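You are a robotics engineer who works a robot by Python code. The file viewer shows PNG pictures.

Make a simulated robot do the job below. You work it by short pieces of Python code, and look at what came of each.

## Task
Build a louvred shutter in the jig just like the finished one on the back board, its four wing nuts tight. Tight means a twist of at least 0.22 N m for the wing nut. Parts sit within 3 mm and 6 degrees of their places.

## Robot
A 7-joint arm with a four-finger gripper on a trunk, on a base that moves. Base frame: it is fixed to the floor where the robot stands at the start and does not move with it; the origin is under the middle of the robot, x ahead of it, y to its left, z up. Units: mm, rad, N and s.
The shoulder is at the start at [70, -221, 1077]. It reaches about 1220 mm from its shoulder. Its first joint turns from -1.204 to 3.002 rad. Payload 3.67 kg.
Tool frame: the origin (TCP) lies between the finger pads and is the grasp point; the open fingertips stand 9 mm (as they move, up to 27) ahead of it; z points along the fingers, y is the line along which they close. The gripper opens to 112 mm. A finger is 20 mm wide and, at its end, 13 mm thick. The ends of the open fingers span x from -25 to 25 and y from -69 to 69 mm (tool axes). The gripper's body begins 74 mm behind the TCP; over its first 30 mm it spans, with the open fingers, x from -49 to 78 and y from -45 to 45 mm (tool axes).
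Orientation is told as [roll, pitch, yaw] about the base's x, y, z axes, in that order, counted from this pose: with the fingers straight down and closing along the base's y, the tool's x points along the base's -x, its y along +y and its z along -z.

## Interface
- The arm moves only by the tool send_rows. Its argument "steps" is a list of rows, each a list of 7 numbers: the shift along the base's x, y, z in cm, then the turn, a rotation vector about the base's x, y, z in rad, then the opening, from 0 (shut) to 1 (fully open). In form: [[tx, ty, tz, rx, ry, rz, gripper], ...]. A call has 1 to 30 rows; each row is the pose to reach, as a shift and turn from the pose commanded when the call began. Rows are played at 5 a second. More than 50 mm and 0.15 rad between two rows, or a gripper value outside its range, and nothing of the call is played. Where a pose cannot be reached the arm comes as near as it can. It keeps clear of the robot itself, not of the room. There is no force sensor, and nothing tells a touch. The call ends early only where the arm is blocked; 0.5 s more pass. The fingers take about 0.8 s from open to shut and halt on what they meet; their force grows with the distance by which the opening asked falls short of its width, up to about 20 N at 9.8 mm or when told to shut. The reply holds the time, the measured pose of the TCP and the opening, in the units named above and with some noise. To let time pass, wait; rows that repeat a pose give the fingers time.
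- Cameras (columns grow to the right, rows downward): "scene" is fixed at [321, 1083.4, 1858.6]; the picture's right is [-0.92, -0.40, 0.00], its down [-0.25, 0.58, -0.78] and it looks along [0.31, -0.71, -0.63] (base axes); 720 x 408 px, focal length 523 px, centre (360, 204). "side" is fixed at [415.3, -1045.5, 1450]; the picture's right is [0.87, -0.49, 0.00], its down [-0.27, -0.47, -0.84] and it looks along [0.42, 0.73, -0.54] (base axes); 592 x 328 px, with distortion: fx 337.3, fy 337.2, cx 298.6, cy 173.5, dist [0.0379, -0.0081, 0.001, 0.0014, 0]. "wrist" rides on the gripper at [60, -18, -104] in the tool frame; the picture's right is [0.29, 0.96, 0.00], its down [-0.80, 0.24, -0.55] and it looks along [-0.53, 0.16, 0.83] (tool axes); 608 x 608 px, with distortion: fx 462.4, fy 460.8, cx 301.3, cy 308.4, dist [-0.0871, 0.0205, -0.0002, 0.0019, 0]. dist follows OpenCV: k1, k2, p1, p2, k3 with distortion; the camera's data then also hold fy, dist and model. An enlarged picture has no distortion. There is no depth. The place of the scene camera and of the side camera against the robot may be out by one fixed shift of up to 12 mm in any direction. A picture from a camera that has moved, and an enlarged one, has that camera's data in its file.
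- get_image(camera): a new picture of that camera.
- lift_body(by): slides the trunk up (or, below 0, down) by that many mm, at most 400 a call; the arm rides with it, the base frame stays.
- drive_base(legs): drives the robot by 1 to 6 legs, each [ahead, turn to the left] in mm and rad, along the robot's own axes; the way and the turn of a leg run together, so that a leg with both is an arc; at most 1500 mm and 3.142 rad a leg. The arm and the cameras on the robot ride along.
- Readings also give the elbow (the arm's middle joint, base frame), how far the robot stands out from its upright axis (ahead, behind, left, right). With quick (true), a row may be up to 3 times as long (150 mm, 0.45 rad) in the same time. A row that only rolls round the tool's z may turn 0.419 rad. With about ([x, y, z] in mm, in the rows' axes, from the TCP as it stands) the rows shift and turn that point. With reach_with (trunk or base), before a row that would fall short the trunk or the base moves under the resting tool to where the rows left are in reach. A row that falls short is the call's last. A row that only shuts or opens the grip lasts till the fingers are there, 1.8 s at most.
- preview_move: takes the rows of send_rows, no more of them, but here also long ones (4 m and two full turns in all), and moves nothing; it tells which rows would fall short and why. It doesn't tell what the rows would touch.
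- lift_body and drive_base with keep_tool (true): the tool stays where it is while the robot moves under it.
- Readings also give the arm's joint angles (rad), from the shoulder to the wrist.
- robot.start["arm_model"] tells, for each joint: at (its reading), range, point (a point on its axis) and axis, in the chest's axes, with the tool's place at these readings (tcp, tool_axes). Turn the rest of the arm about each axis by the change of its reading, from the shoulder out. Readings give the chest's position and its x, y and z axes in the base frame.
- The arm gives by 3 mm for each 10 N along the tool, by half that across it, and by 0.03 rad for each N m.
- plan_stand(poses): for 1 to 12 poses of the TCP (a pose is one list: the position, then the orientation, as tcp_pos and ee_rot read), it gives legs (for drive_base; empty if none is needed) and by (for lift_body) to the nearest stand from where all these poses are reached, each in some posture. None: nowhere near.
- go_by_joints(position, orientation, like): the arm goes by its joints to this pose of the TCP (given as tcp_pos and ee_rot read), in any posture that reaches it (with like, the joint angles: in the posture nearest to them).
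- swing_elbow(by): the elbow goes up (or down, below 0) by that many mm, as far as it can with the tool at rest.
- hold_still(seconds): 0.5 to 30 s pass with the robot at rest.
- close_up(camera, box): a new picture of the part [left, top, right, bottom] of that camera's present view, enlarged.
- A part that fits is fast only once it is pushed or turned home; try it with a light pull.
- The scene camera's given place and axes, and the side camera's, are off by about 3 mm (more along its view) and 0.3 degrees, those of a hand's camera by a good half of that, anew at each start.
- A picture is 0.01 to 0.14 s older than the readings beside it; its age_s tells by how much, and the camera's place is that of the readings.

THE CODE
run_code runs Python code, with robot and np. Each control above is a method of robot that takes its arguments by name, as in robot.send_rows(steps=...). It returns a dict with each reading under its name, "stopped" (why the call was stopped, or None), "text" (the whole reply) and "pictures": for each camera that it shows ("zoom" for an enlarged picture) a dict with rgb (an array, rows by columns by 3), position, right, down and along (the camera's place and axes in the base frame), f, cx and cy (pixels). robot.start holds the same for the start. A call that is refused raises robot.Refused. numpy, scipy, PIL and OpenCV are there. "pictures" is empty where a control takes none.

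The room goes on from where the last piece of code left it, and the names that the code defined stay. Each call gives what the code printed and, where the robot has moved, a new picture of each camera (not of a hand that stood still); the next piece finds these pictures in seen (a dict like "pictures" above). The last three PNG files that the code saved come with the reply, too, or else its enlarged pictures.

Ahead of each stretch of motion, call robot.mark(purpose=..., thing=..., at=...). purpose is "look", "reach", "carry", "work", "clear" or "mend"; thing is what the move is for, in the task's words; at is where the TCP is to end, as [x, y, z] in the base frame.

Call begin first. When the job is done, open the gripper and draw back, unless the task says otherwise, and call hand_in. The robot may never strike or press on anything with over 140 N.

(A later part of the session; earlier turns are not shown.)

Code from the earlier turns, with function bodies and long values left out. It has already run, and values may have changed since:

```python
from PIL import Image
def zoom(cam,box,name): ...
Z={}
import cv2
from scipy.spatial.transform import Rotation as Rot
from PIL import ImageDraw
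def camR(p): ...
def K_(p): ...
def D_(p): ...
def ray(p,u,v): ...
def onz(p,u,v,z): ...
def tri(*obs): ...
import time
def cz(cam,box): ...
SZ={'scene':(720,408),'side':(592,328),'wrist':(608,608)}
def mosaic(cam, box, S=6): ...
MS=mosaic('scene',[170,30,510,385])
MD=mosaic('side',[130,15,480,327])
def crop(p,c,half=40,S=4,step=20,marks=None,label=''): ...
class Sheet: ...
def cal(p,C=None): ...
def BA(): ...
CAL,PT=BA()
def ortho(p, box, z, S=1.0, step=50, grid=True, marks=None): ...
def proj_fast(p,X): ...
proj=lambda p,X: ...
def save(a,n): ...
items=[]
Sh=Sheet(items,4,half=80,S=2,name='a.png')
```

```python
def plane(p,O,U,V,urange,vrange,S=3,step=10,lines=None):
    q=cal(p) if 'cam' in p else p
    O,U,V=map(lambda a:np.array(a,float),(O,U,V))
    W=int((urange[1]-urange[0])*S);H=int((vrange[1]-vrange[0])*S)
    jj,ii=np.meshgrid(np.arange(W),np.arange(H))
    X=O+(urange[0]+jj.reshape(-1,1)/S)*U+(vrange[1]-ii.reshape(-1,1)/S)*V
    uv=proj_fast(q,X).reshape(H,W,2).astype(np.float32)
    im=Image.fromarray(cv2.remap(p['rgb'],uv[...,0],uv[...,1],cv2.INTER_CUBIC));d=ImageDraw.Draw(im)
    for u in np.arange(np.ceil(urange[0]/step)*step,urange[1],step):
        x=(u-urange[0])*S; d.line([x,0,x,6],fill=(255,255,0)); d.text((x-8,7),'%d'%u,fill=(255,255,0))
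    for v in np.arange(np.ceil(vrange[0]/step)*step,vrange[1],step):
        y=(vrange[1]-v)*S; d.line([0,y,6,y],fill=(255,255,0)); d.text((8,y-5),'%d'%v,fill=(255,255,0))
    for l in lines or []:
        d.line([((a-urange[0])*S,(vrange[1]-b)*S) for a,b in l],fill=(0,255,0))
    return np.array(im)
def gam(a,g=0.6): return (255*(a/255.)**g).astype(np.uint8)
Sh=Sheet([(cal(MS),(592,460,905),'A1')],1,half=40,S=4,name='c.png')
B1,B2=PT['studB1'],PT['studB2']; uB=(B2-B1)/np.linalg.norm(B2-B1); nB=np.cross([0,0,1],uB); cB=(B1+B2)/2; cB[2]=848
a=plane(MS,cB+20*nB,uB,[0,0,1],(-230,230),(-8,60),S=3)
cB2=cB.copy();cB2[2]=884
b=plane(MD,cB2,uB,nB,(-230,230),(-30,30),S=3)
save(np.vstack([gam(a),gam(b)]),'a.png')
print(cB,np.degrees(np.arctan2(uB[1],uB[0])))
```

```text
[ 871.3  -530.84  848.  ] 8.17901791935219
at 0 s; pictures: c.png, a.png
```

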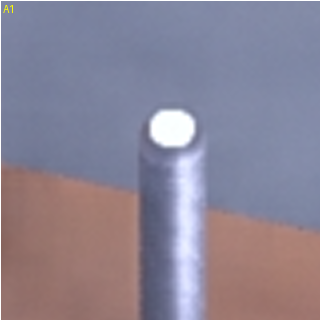

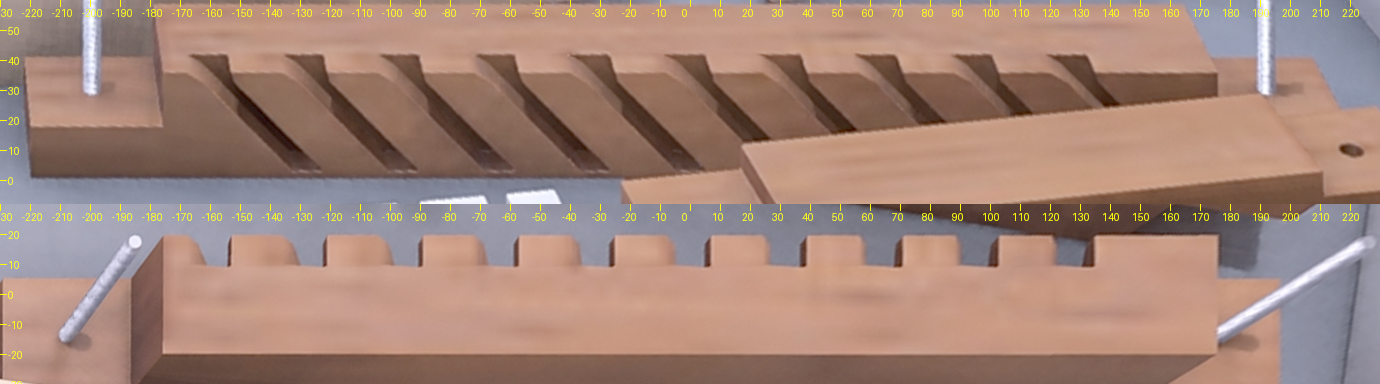

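```python
A1=onz(*Sh(172,128),905.3); A2=PT['studA2']; print(A1,A2,np.linalg.norm(A2-A1))
uA=(A2-A1)/np.linalg.norm(A2-A1); nA=np.cross([0,0,1],uA); cA=(A1+A2)/2; cA[2]=848
print(cA,np.degrees(np.arctan2(uA[1],uA[0])))
a=plane(MS,cA+20*nA,uA,[0,0,1],(60,230),(-8,50),S=8)
b=plane(MS,cA+20*nA,uA,[0,0,1],(-230,-60),(-8,50),S=8)
save(np.vstack([gam(a,.5),gam(b,.5)]),'a.png')
c=cA.copy();c[2]=884
a=plane(MS,c,uA,nA,(-230,230),(-30,30),S=3)
save(gam(a),'b.png')
```

```text
[592.1  456.68 905.3 ] [983.64 517.65 905.26] 396.2564964904377
[787.87 487.16 848.  ] 8.850846810981574
at 0 s; pictures: a.png, b.png
```

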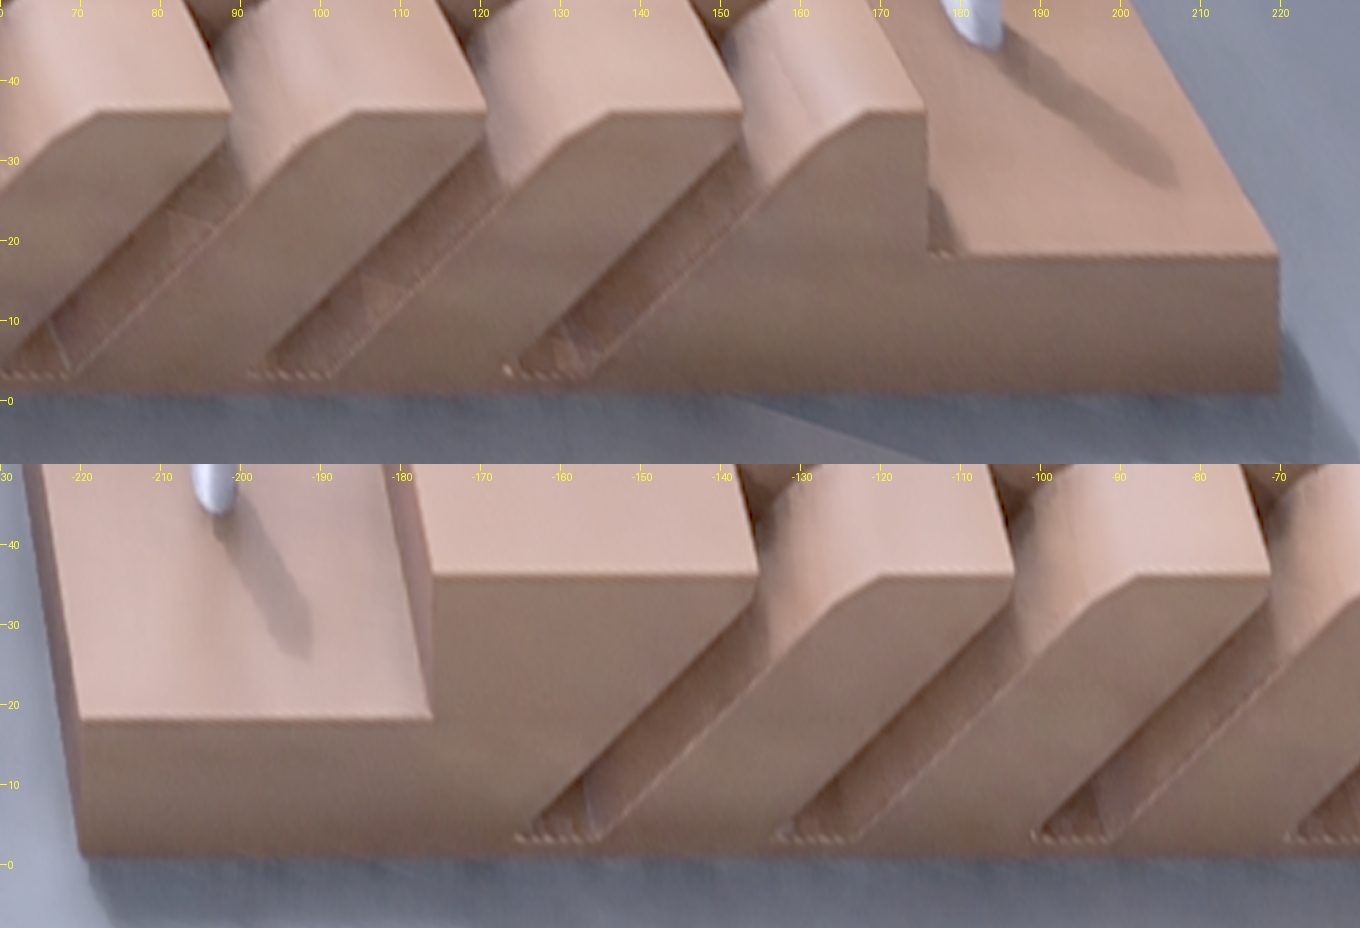

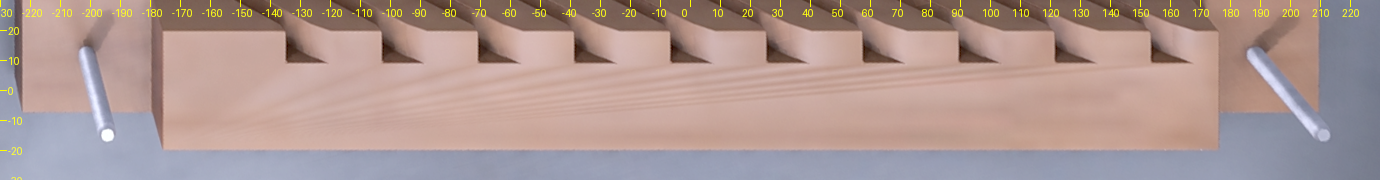

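```python
items=[]
L=(((775,-235,865),'far-'),((535,-235,865),'near-'),((775,215,865),'far+'),((535,215,865),'near+'))
for M in(MS,MD):
    for X,l in L: items.append((cal(M),X,l))
Sh=Sheet(items,4,half=85,S=2,name='a.png')
```

```text
at 0 s; pictures: a.png
```

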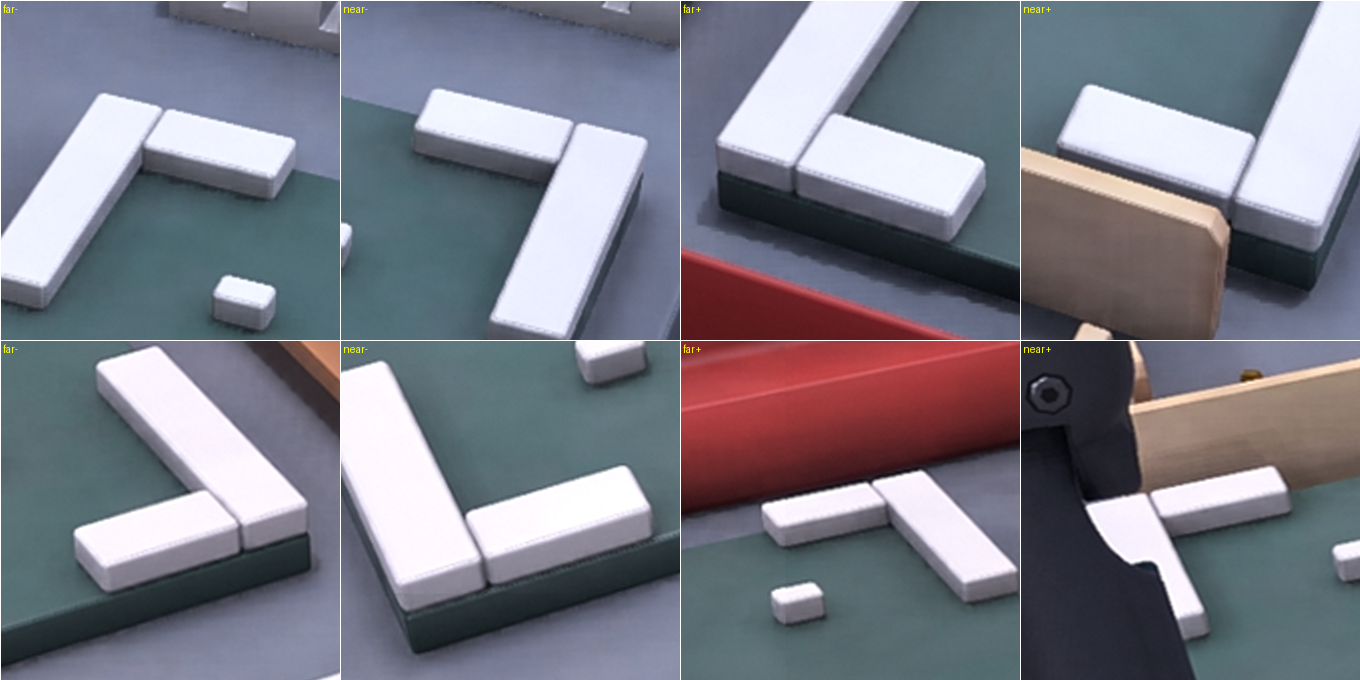

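```python
print(tri(Sh(102,94),Sh(307,498)),tri(Sh(297,140),Sh(103,565)),tri(Sh(648,140),Sh(401,587)),tri(Sh(433,89),Sh(652,502)))
rows=[]
for M in(MS,MD):
    rows.append(np.hstack([ortho(M,b,869.5,S=3.4,step=10) for b in((715,815,-265,-165),(495,595,-265,-165),(715,815,135,235),(495,595,135,235))]))
save(np.vstack(rows),'a.png')
```

```text
(array([ 803.36, -255.12,  870.2 ]), [0.7, 0.7]) (array([ 746.59, -255.96,  869.6 ]), [0.2, 0.2]) (array([ 505.18, -256.76,  868.85]), [0.5, 0.5]) (array([ 562.4 , -255.19,  869.89]), [0.8, 0.8])
at 0 s; pictures: a.png
```

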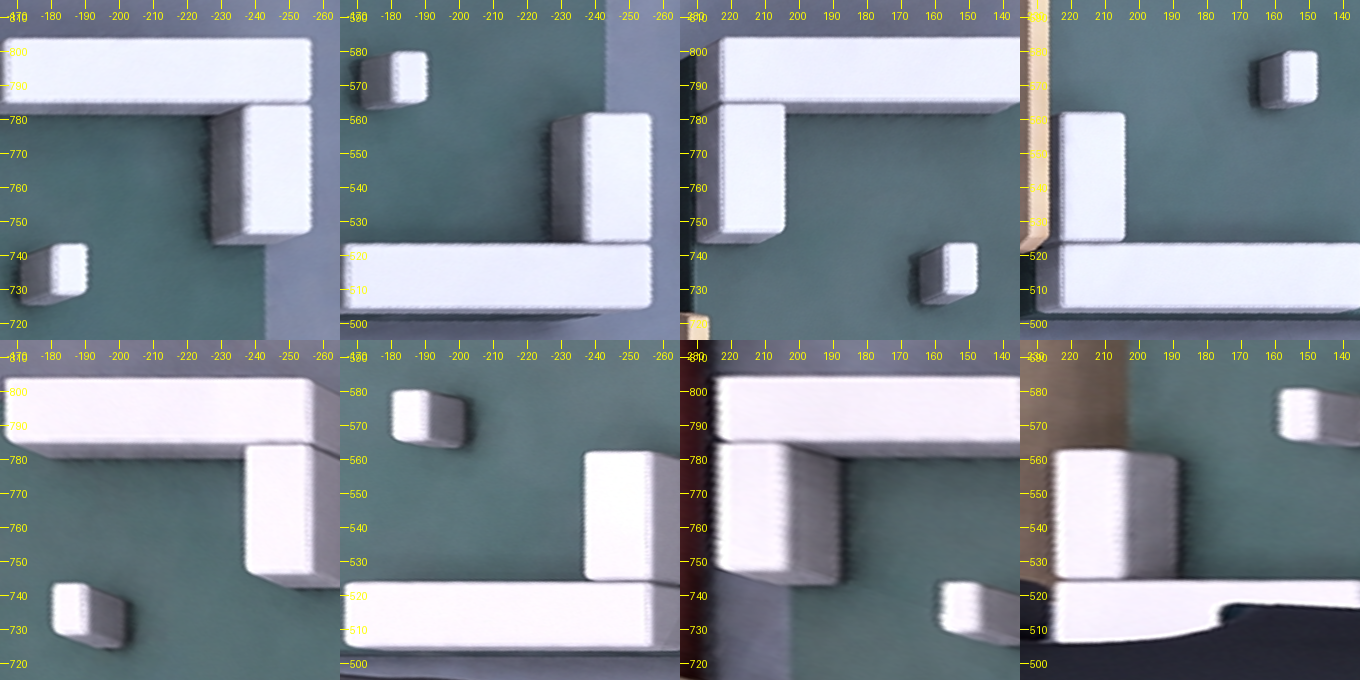

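```python
for P,n in ((Z['m1'],'scene'),(Z['m6'],'scene'),(Z['m2'],'side'),(Z['m3'],'side')): P['cam']=n
print('nut low+',tri((cal(Z['m1']),304,361),(cal(Z['m3']),222,264)))
print('nut low-',tri((cal(Z['m1']),553,108),(cal(Z['m2']),270,288)))
print('nut up+',tri((cal(Z['m1']),253,103),(cal(Z['m3']),222,67)))
print('nut up-',tri((cal(Z['m6']),428,99),(cal(Z['m3']),447,150)))
print('back corner',tri((cal(Z['m6']),378,53),(cal(Z['m3']),517,124)))
a=cz('side',[20,0,200,230]); save(a['rgb'],'a.png')
a=cz('scene',[500,0,620,68]); save(a['rgb'],'b.png')
save(np.hstack([ortho(MS,(490,800,-700,-300),888,S=2),]),'c.png')
```

```text
nut low+ (array([1074.02,  183.55,  960.07]), [0.7, 0.7])
nut low- (array([1077.46, -214.78,  956.56]), [0.2, 0.2])
nut up+ (array([1076.9 ,  182.52, 1178.84]), [0.4, 0.4])
nut up- (array([1076.49, -215.61, 1177.83]), [0.0, 0.0])
back corner (array([1131.07, -237.41, 1197.26]), [0.2, 0.2])
at 0 s; pictures: a.png, b.png, c.png
```

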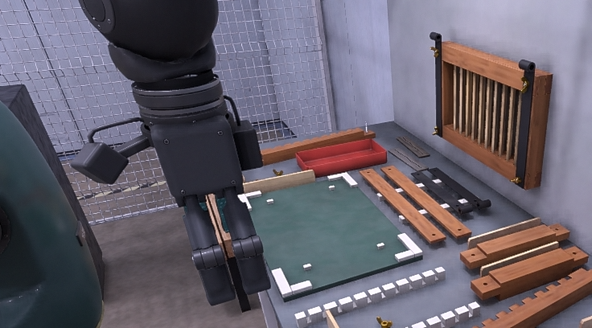

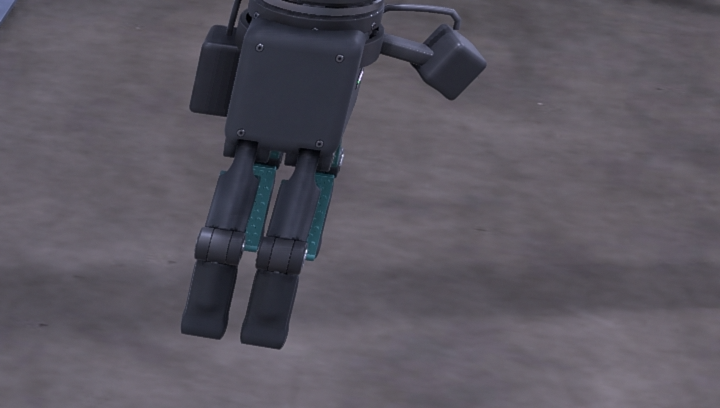

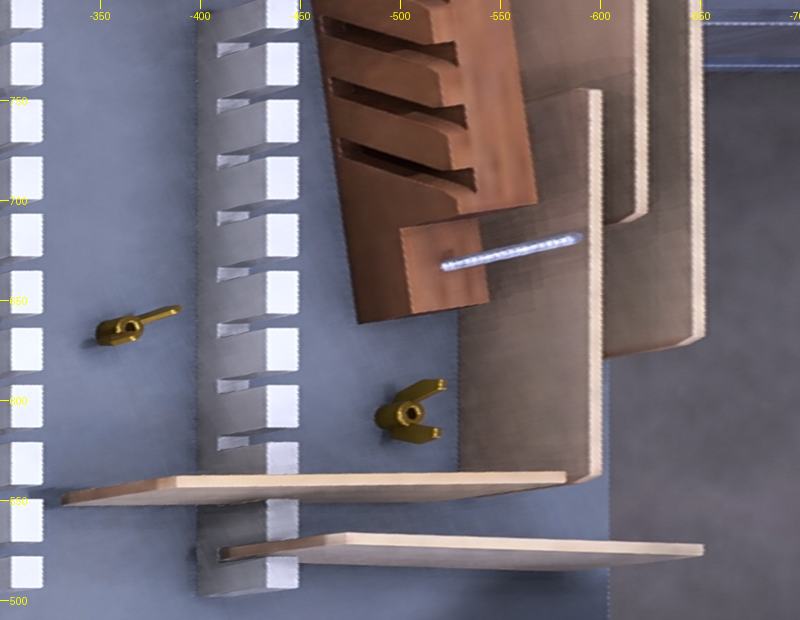

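```python
save(np.vstack([ortho(M,(500,1140,-680,-260),888,S=2,step=20).transpose(1,0,2)[::-1].copy() for M in(MS,)]),'a.png')
save(np.hstack([ortho(M,(500,1140,-680,-260),888,S=1.6,step=20) for M in(MS,MD)]),'a.png')
save(np.hstack([ortho(M,(500,740,220,520),888,S=2,step=20) for M in(MS,MD)]),'b.png')
```

```text
at 0 s; pictures: a.png, b.png
```

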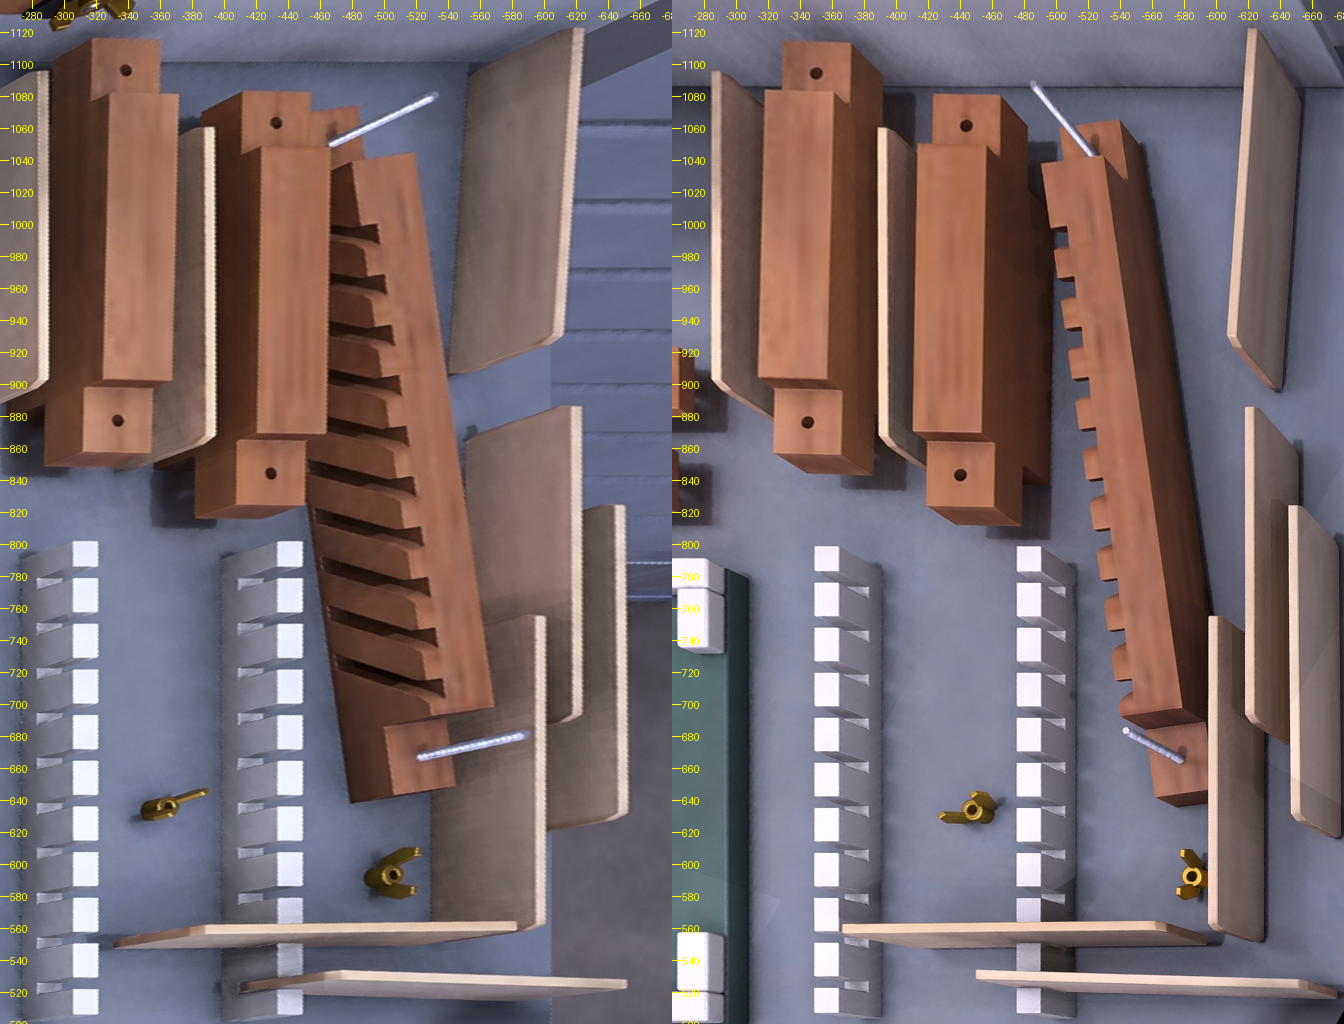

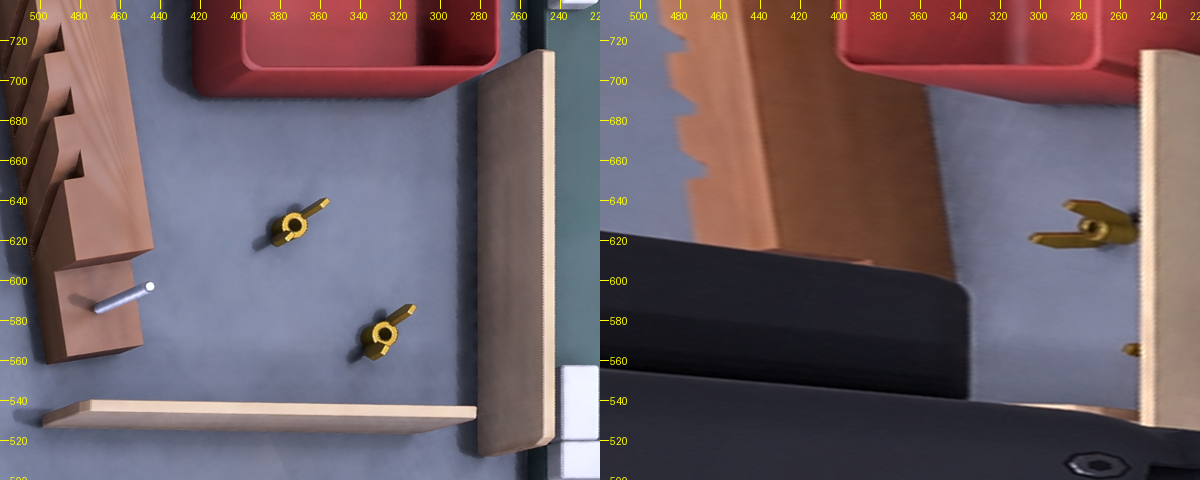

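```python
R0=np.diag([-1.,1,-1])
def Rof(e): return Rot.from_euler('xyz',e).as_matrix()@R0
def eof(R): return Rot.from_matrix(R@R0).as_euler('xyz')
rad=np.radians
def ps(l,poses):
    try:
        r=robot.plan_stand(poses=[list(map(float,p)) for p in poses]); print(l,'|',r['text'].replace('\n',' ')[:300])
    except robot.Refused as e: print(l,'refused',e)
ps('A',[[788,487,885,0,0,rad(8.85)],[788,487,1000,0,0,rad(8.85)],[544,-16,895,0,0,rad(-90)]])
ps('B',[[871,-531,885,0,0,rad(8.2)],[764,-16,895,0,0,rad(90)]])
ps('rails',[[990,-342,890,0,0,0],[957,-437,890,0,0,0],[654,182,900,0,0,0],[654,-214,900,0,0,0]])
ps('s3',[[1026,-615,900,0,0,0]])
ps('s1',[[997,-287,900,0,0,0]])
ps('hinge',[[1032,-10,880,0,0,rad(-90)],[978,-10,880,0,0,rad(-90)]])
ps('hinge+',[[1032,-10,880,0,0,rad(90)],[978,-10,880,0,0,rad(90)]])
ps('slat in',[[654,110,900,rad(45),0,0],[654,-180,900,rad(45),0,0]])
ps('nuts',[[635,350,880,0,0,0],[580,300,880,0,0,0],[764,182,930,0,0,0],[544,182,930,0,0,0],[537,382,900,0,0,rad(-90)]])
```

```text
A | legs: [[0.0, 1.25], [237.2, 0.0], [0.0, -1.25]] by: 0.0
B | legs: [[75.0, 0.0]] by: 0.0
rails | legs: [[150.0, 0.0]] by: 0.0
s3 | legs: [[0.0, -0.321], [237.2, 0.0], [0.0, 0.321]] by: 0.0
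s1 | legs: [[150.0, 0.0]] by: 0.0
hinge | legs: [[225.0, 0.0]] by: 0.0
hinge+ | legs: [[225.0, 0.0]] by: 0.0
slat in | legs: [] by: 0.0
nuts | legs: [] by: 100.0
at 0 s; pictures: scene, wrist, side
```

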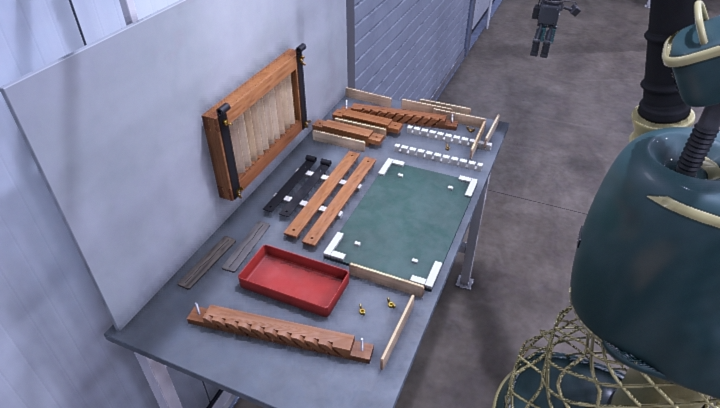

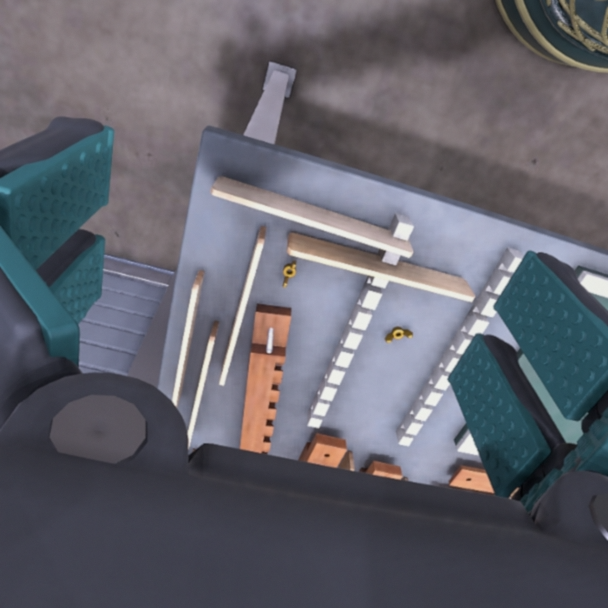

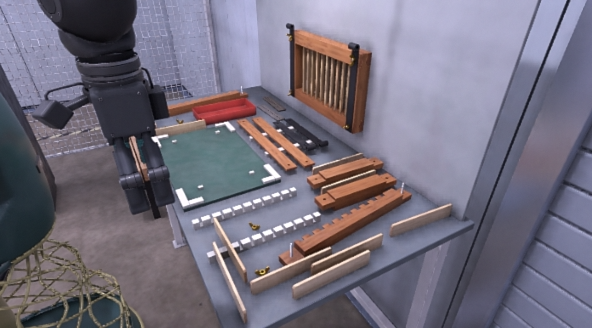

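```python
AM=robot.start['arm_model']; q0=np.array(AM['at']); JP=np.array(AM['point']); JA=np.array(AM['axis']); JA/=np.linalg.norm(JA,axis=1)[:,None]
QR=np.array(AM['range']); T0=np.array(AM['tcp']); TA=np.array(AM['tool_axes']).T
def fk(q,full=False):
    R=np.eye(3);t=np.zeros(3);P=[];A=[]
    for i in range(7):
        P.append(R@JP[i]+t);A.append(R@JA[i])
        Ri=Rot.from_rotvec(JA[i]*(q[i]-q0[i])).as_matrix()
        t=t+R@(JP[i]-Ri@JP[i]);R=R@Ri
    return (R@T0+t,R@TA,np.array(P),np.array(A)) if full else (R@T0+t,R@TA)
for q3 in (0.035,0.3,0.5,0.8,1.0,1.3):
    q=q0.copy();q[3]=q3;_,_,P,_=fk(q,True);print(q3,np.linalg.norm(P[5]-P[1]))
cur=robot.start
def rows_to(p,R,p0,Rc,g=1):
    return list((np.array(p)-p0)/10)+list(Rot.from_matrix(R@Rc.T).as_rotvec())+[g]
p0=np.array(cur['tcp_pos']);Rc=Rof(cur['ee_rot'])
def pv(l,*poses):
    r=robot.preview_move(steps=[[float(a) for a in rows_to(p[:3],Rof(rad(p[3:])),p0,Rc)] for p in poses]); print(l,'|',r['text'][:500])
pv('B',[871,-531,1000,0,0,8],[871,-531,885,0,0,8])
pv('rail',[990,-342,1000,0,0,0],[990,-342,890,0,0,0])
pv('s3',[1026,-615,1000,0,0,0],[1026,-615,900,0,0,0])
pv('A',[654,-16,1050,0,0,0],[788,487,1000,0,0,8],[788,487,885,0,0,8])
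a=cz('scene',[440,100,720,408]); save(a['rgb'],'a.png')
a=cz('side',[0,100,260,328]); save(a['rgb'],'b.png')
```

```text
0.035 1001.1248842347426
0.3 999.71805348404
0.5 987.0574207563993
0.8 949.6727469621895
1.0 912.8523044221341
1.3 840.7006253855327
B | every row is in reach
rail | every row is in reach
s3 | would fall short: row 1, 2 (row 1: the arm is stretched; short by 48.0 mm and 0.0 rad; no clear posture reaches the last pose from here; it does with the base 200.0 mm ahead and 0.0 to the left; it does with the tool turned by [0.0, -0.524, 0.0] rad about the base axes; with reach_with the robot looks for a place from which the rows are in reach)
A | would fall short: row 1, 2, 3 (row 1: the arm would meet the robot's body; short by 465.0 mm and 0.0 rad; no clear posture reaches the last pose from here; it does with the base 200.0 mm ahead and 0.0 to the left; it does with the tool turned by [0.419, -0.314, 0.0] rad about the base axes; with reach_with the robot looks for a place from which the rows are in reach)
at 0 s; pictures: scene, wrist, side, a.png, b.png
```

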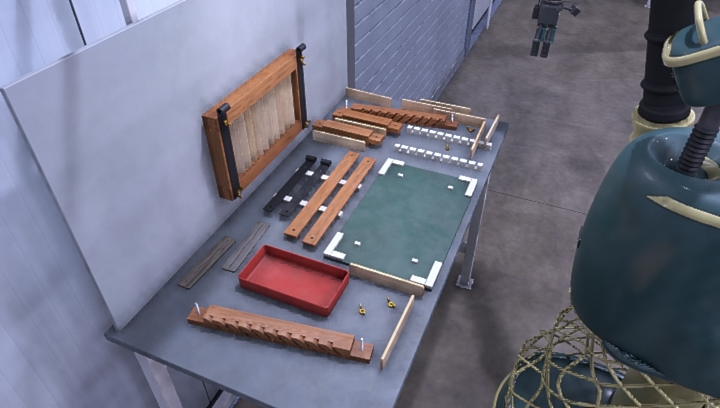

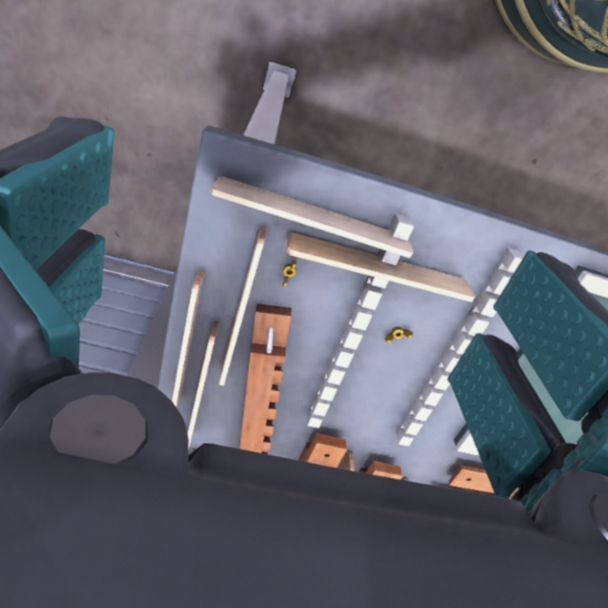

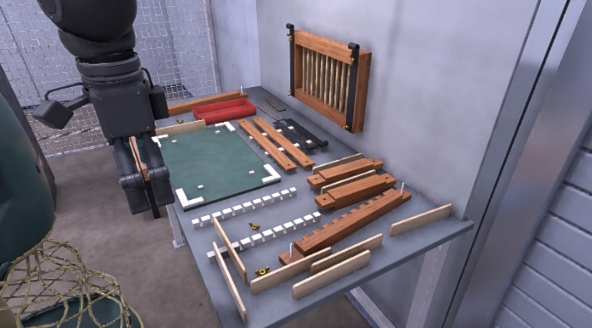

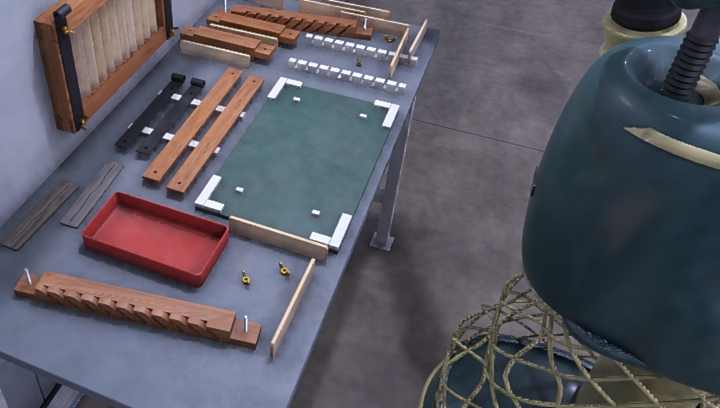

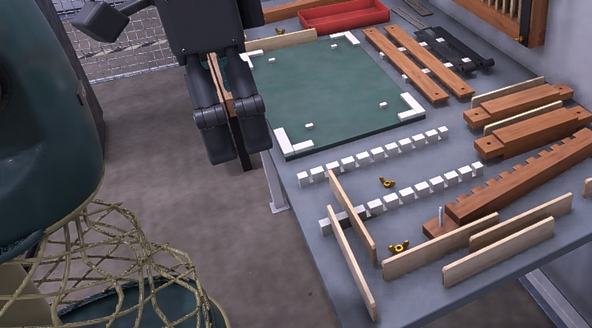

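```python
pv('jig',[654,-16,1050,0,0,0])
pv('B then jig',[871,-531,1000,0,0,8],[871,-531,885,0,0,8],[871,-531,980,0,0,8],[764,-16,980,0,0,90],[764,-16,895,0,0,90])
pv('jig low',[750,-500,1000,0,0,0],[654,-16,950,0,0,0])
pv('jig low, left',[750,-500,1000,0,0,0],[654,-16,950,0,0,0],[654,182,950,0,0,0],[620,250,950,0,0,0],[630,350,950,0,0,0],[540,380,950,0,0,0])
pv('near',[750,-500,1000,0,0,0],[654,-16,950,0,0,0],[544,-16,950,0,0,-90],[544,182,950,0,0,-90])
pv('slat',[750,-500,1000,0,0,0],[654,-16,950,45,0,0],[654,110,900,45,0,0],[654,-180,900,45,0,0])
```

```text
jig | would fall short: row 1 (row 1: the arm would meet the robot's body; short by 465.0 mm and 0.0 rad; another posture of the arm reaches the last pose; with reach_with the robot looks for a place from which the rows are in reach)
B then jig | every row is in reach
jig low | every row is in reach
jig low, left | every row is in reach
near | every row is in reach
slat | every row is in reach
at 0 s; pictures: scene, wrist, side
```

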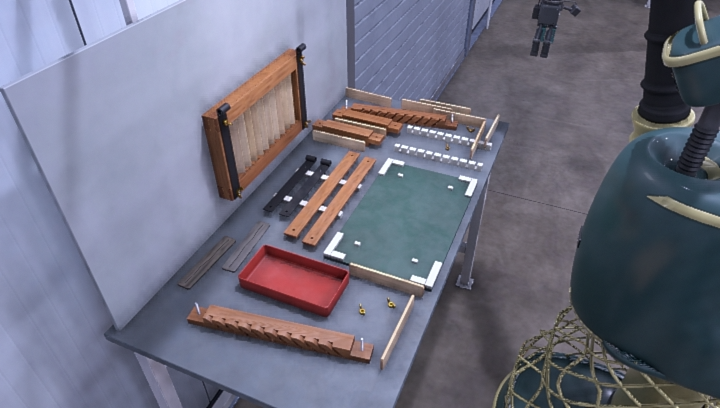

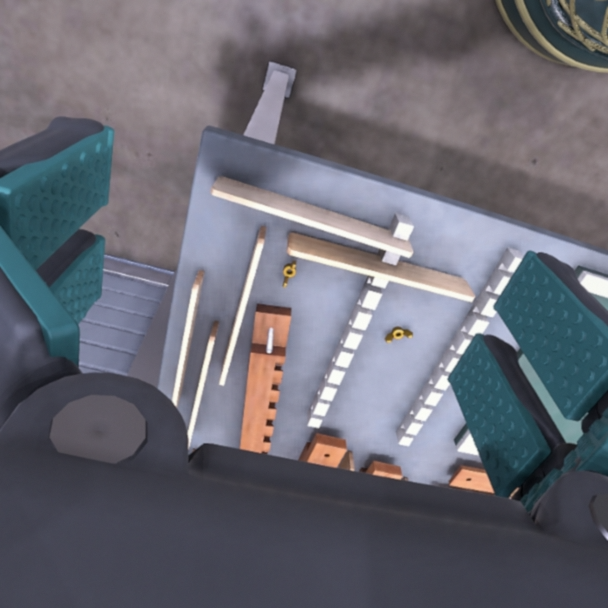

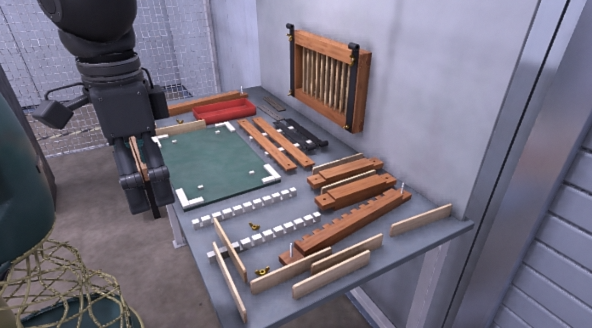

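```python
for q3 in (2.2,2.4,2.51):
    q=q0.copy();q[3]=q3;_,_,P,_=fk(q,True);print(q3,np.linalg.norm(P[5]-P[1]))
def pvs(l,st,*poses):
    Rs=Rot.from_euler('z',-st[2]).as_matrix()
    rows=[[float(a) for a in rows_to(Rs@(np.array(p[:3])-[st[0],st[1],0]),Rs@Rof(rad(p[3:])),p0,Rc)] for p in poses]
    try: r=robot.preview_move(steps=rows); print(l,'|',r['text'][:400])
    except robot.Refused as e: print(l,'REF',e)
for st in ((55,7,0.25),):
    print(st)
    S0=[[871,-531,950,0,0,8],[871,-531,885,0,0,8],[871,-531,980,0,0,8],[764,-16,950,0,0,90]]
    pvs('A',st,*S0,[788,487,980,0,0,8],[788,487,885,0,0,8],[788,487,980,0,0,8],[544,-16,960,0,0,-90],[544,-16,890,0,0,-90],[990,-342,980,0,0,0],[990,-342,885,0,0,0])
    pvs('s3',st,*S0,[1026,-615,960,0,0,-3],[1026,-615,895,0,0,-3],[1026,-615,960,0,0,-3],[654,110,930,45,0,0],[654,110,895,45,0,0],[537,382,960,0,0,-90],[537,382,895,0,0,-90],[654,-180,930,45,0,0])
    pvs('s8',st,*S0,[528,-555,960,0,0,90],[528,-555,895,0,0,90],[528,-555,960,0,0,90],[654,110,930,45,0,0],[1032,-16,960,0,0,-90],[1032,-16,880,0,0,-90],[654,-214,950,0,0,0])
    pvs('nuts',st,*S0,[544,-214,930,0,0,100],[544,-214,930,0,0,0],[544,-214,930,0,0,-100],[544,182,930,0,0,-100],[544,182,930,0,0,0],[544,182,930,0,0,100],[580,300,875,0,0,0])
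```

```text
2.2 520.0132647859975
2.4 432.1508507033639
2.51 382.00734659499733
(55, 7, 0.25)
A | every row is in reach
s3 | would fall short: row 10 (row 10: the arm would meet the robot's body; short by 174.0 mm and 1.012 rad; another posture of the arm reaches the last pose; with reach_with the robot looks for a place from which the rows are in reach)
s8 | every row is in reach
nuts | would fall short: row 5, 6, 7, 8, 9 (row 5: joint 4 at its end (1 is at the shoulder); short by 12.0 mm and 0.0 rad; another posture of the arm reaches the last pose; with reach_with the robot looks for a place from which the rows are in reach)
at 0 s; pictures: scene, wrist, side
```

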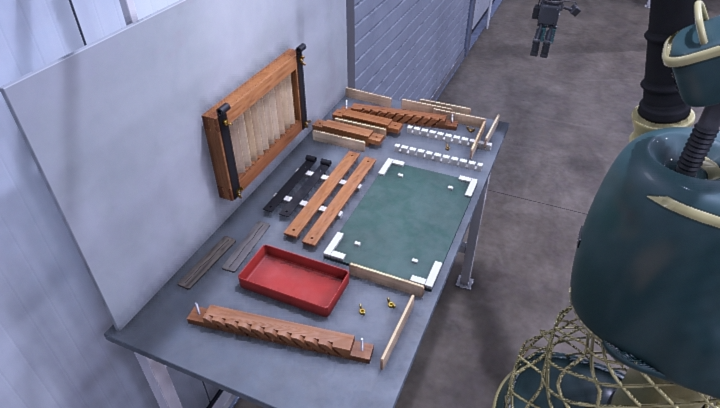

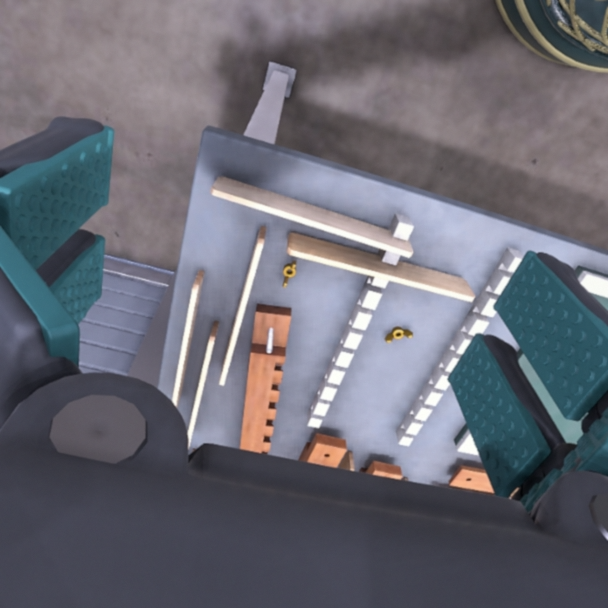

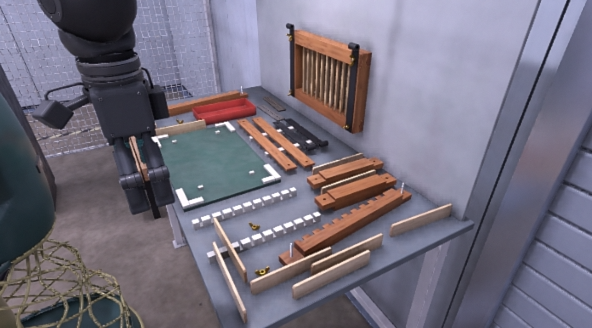

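```python
t=time.time()
rs=[robot.get_image(camera='side') for i in range(6)]
print(time.time()-t, rs[0]['text'])
print([ (r.get('tcp_pos'),r.get('ee_rot'),r.get('opening')) for r in rs])
def shot(cam,X,S=6):
    # enlarged picture round a point
    base=robot.start['pictures'][cam] if cam!='wrist' else robot.get_image(camera='wrist')['pictures']['wrist']
    b=dict(base);b['cam']=cam
    u,v=proj(cal(b),X)[0];W,H=SZ[cam];w,h=W/S,H/S
    x0=np.clip(u-w/2,0,W-w-1);y0=np.clip(v-h/2,0,H-h-1)
    p=cz(cam,[x0,y0,x0+w,y0+h]);p=dict(p);p['cam']=cam;return p
def overlay(p,lines,S=1,col=(0,255,0)):
    q=cal(p) if 'cam' in p else p
    im=cv2.resize(p['rgb'],None,fx=S,fy=S,interpolation=cv2.INTER_CUBIC) if S!=1 else p['rgb'].copy()
    for l in lines:
        uv=(proj(q,l)+0.5)*S-0.5
        cv2.polylines(im,[np.round(uv*16).astype(np.int32)],False,col,1,cv2.LINE_AA,4)
    return im
def tipboxes(P,R,op=112,tz=9):
    L=[]
    for sx in(1,-1):
        for sy in(1,-1):
            c=np.array([[5*sx,op/2*sy,tz-30],[5*sx,op/2*sy,tz],[25*sx,op/2*sy,tz],[25*sx,(op/2+13)*sy,tz],[5*sx,(op/2+13)*sy,tz],[5*sx,op/2*sy,tz],[25*sx,op/2*sy,tz],[25*sx,op/2*sy,tz-30]])
            L.append(P+c@R.T)
    return L
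L=tipboxes(p0,Rc)
a=shot('scene',p0+[0,0,20]);b=shot('side',p0+[0,0,20],S=3)
w=dict(robot.get_image(camera='wrist')['pictures']['wrist']);w['cam']='wrist'
save(gam(overlay(a,L)),'a.png');save(gam(overlay(b,L,S=1.5)),'b.png');save(overlay(w,L,S=1.5),'c.png')
```

```text
3.291917324066162 taken
[(None, None, None), (None, None, None), (None, None, None), (None, None, None), (None, None, None), (None, None, None)]
at 0 s; pictures: a.png, b.png, c.png
```

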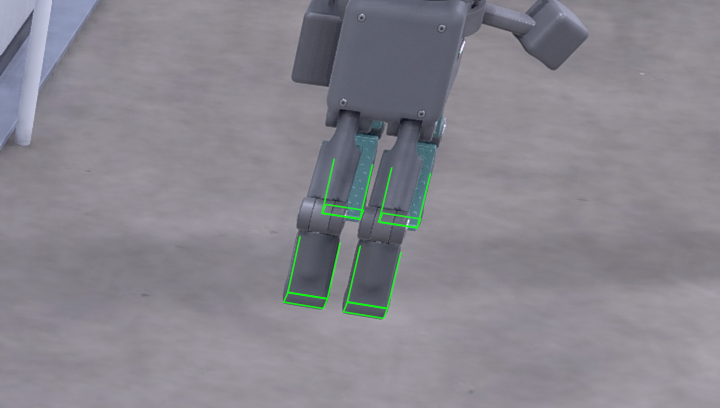

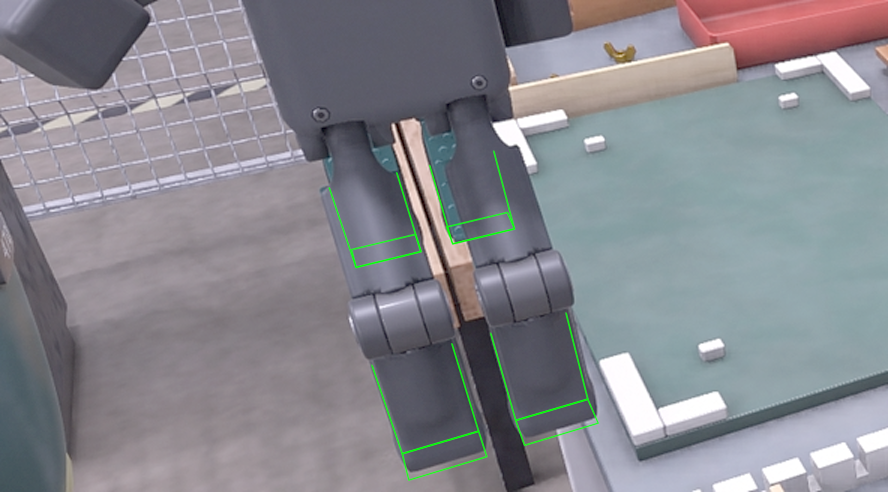

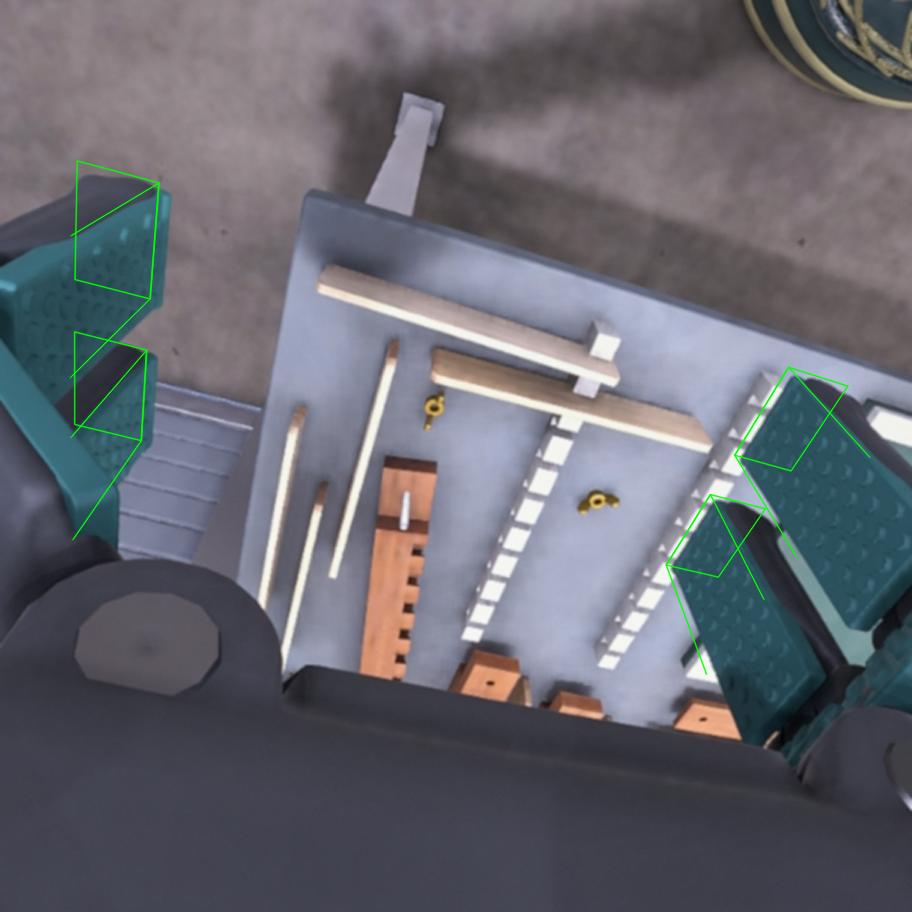

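```python
from scipy.ndimage import gaussian_filter1d
ST={'r':robot.start,'g':1.0}
LOG=[]
def note_r(r):
    ST['r']=r; LOG.append({k:v for k,v in r.items() if k not in('pictures','text')})
    return r
def P_(): return np.array(ST['r']['tcp_pos'],float)
def R_(): return Rof(ST['r']['ee_rot'])
def E(yaw=0,roll=0,pitch=0): return Rof(rad([roll,pitch,yaw]))
def show(r=None):
    r=r or ST['r']
    print('t',r['time_s'],'tcp',r['tcp_pos'],'rpy',np.degrees(r['ee_rot']),'open',r['opening'],'q',np.array(r['joint angles']),'elbow',r['elbow'],'STOP' if r['stopped'] else '',r['stopped'] or '')
def plan(wps,p0,Rs,g0,blend=25,acc=22.):
    # wps: (pos,R,opening mm or None,mm per row); rounded corners, smooth speed
    Ps=[np.array(p0,float)];Rs_=[Rs];Gs=[g0];Vs=[]
    for w in wps:
        p,R,g,v=(list(w)+[None]*4)[:4]
        Ps.append(np.array(p,float));Rs_.append(Rs_[-1] if R is None else R);Gs.append(Gs[-1] if g is None else g/112.);Vs.append(v or 46.)
    n=len(Vs);rv=[Rot.from_matrix(Rs_[i+1]@Rs_[i].T).as_rotvec() for i in range(n)]
    Ls=[max(np.linalg.norm(Ps[i+1]-Ps[i]),np.linalg.norm(rv[i])*46/0.138,1e-3) for i in range(n)]
    C=np.r_[0,np.cumsum(Ls)];N=max(int(C[-1]/0.25),40);s=np.linspace(0,C[-1],N+1)
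    F=np.zeros((N+1,n))
    for i in range(n): F[:,i]=np.clip((s-C[i])/Ls[i],0,1)
    for i in range(1,n):
        b=min(blend,Ls[i-1]*.5,Ls[i]*.5);m=np.abs(s-C[i])<b;t=(s[m]-C[i]+b)/(2*b)
        F[m,i-1]=1-b/Ls[i-1]*(1-t)**2;F[m,i]=b/Ls[i]*t**2
    v=np.array(Vs)[np.clip(np.searchsorted(C,s,side='right')-1,0,n-1)].astype(float)
    ds=s[1];v[0]=v[-1]=0
    for k in range(1,N+1): v[k]=min(v[k],np.sqrt(v[k-1]**2+2*acc*ds))
    for k in range(N-1,-1,-1): v[k]=min(v[k],np.sqrt(v[k+1]**2+2*acc*0.7*ds))
    T=np.r_[0,np.cumsum(2*ds/(v[1:]+v[:-1]))];M=max(1,int(np.ceil(T[-1])))
    out=[]
    for t in np.arange(1,M+1)*T[-1]/M:
        sk=np.interp(t,T,s);f=[np.interp(sk,s,F[:,i]) for i in range(n)]
        p=Ps[0]+sum(f[i]*(Ps[i+1]-Ps[i]) for i in range(n));g=Gs[0]+sum(f[i]*(Gs[i+1]-Gs[i]) for i in range(n))
        R=Rs_[0]
        for i in range(n): R=Rot.from_rotvec(rv[i]*f[i]).as_matrix()@R
        out.append((p,R,float(np.clip(g,0,1))))
    return out
CMD={'p':None,'R':None}
def mkrows(seq,p0,Rs): return [[float(a) for a in list((p-p0)/10)+list(Rot.from_matrix(R@Rs.T).as_rotvec())+[g]] for p,R,g in seq]
def play(seq,check=True):
    if check and len(seq)>3:
        sub=seq[::-1][::int(np.ceil(len(seq)/30))][::-1]
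        t=robot.preview_move(steps=mkrows(sub,CMD['p'],CMD['R']))['text']
        if 'every row is in reach' not in t: raise Exception('PREVIEW '+t)
    k=int(np.ceil(len(seq)/30));n=int(np.ceil(len(seq)/k))
    for i in range(0,len(seq),n):
        ch=seq[i:i+n]
        r=note_r(robot.send_rows(steps=mkrows(ch,CMD['p'],CMD['R'])))
        CMD['p'],CMD['R']=ch[-1][0].copy(),ch[-1][1].copy();ST['g']=ch[-1][2]
        if r['stopped']:
            show();print(r['text']);CMD['p'],CMD['R']=P_(),R_();raise Exception('stopped')
    return r
def go(*wps,blend=25,check=True,tail=(),acc=22.):
    seq=plan(wps,CMD['p'],CMD['R'],ST['g'],blend,acc)
    for g in tail: seq.append((seq[-1][0],seq[-1][1],g/112.))
    r=play(seq,check);show();return r
def grip(mm,n=1):
    r=play([(CMD['p'],CMD['R'],mm/112.)]*n);show();return r
def mark(purpose,thing,at): robot.mark(purpose=purpose,thing=thing,at=[float(a) for a in at])
def wimg():
    w=dict(robot.get_image(camera='wrist')['pictures']['wrist']);w['cam']='wrist';return w
print([wimg()['position'] for i in range(3)])
mark('reach','right stile',[871.3,-530.8,880])
r=note_r(robot.drive_base(legs=[[35,0.25]]));print(r['text'])
CMD['p'],CMD['R']=P_(),R_()
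go(([860,-530,1010],E(8.2),70),([871.3,-530.8,950],E(8.2),66))
```

```text
[array([ 367.1, -615.5, 1287.3]), array([ 367.1, -615.5, 1287.3]), array([ 367.1, -615.5, 1287.3])]
time_s: 1.8
tcp_pos: [596.9, -468.4, 1184.8]
ee_rot: [0.003, -0.002, 0.249]
opening: 111.8
joint angles: [2.96, -0.058, -0.937, 1.972, 0.202, -1.115, -1.018]
elbow: [269.2, -159.3, 1587.3]
trunk travel left (down, up): [-525.0, 315.0]
robot x, y, heading: [37.1, 5.3, 0.247]
stands out: [490.0, 280.0, 300.0, 676.0]
chest position: [35.0, 4.3, 1077.2]
chest axes: [[0.9688, 0.2477, 0.0], [-0.2477, 0.9688, 0.0006], [0.0001, -0.0006, 1.0]]
t 5.1 tcp [870.6, -530.7, 948.6] rpy [ 0.06 -0.17  8.25] open 66.0 q [ 2.31  0.22 -0.84  1.46  0.56 -1.01 -0.97] elbow [568.6, -233.4, 1398.4]
at 5 s; pictures: scene, wrist, side
```

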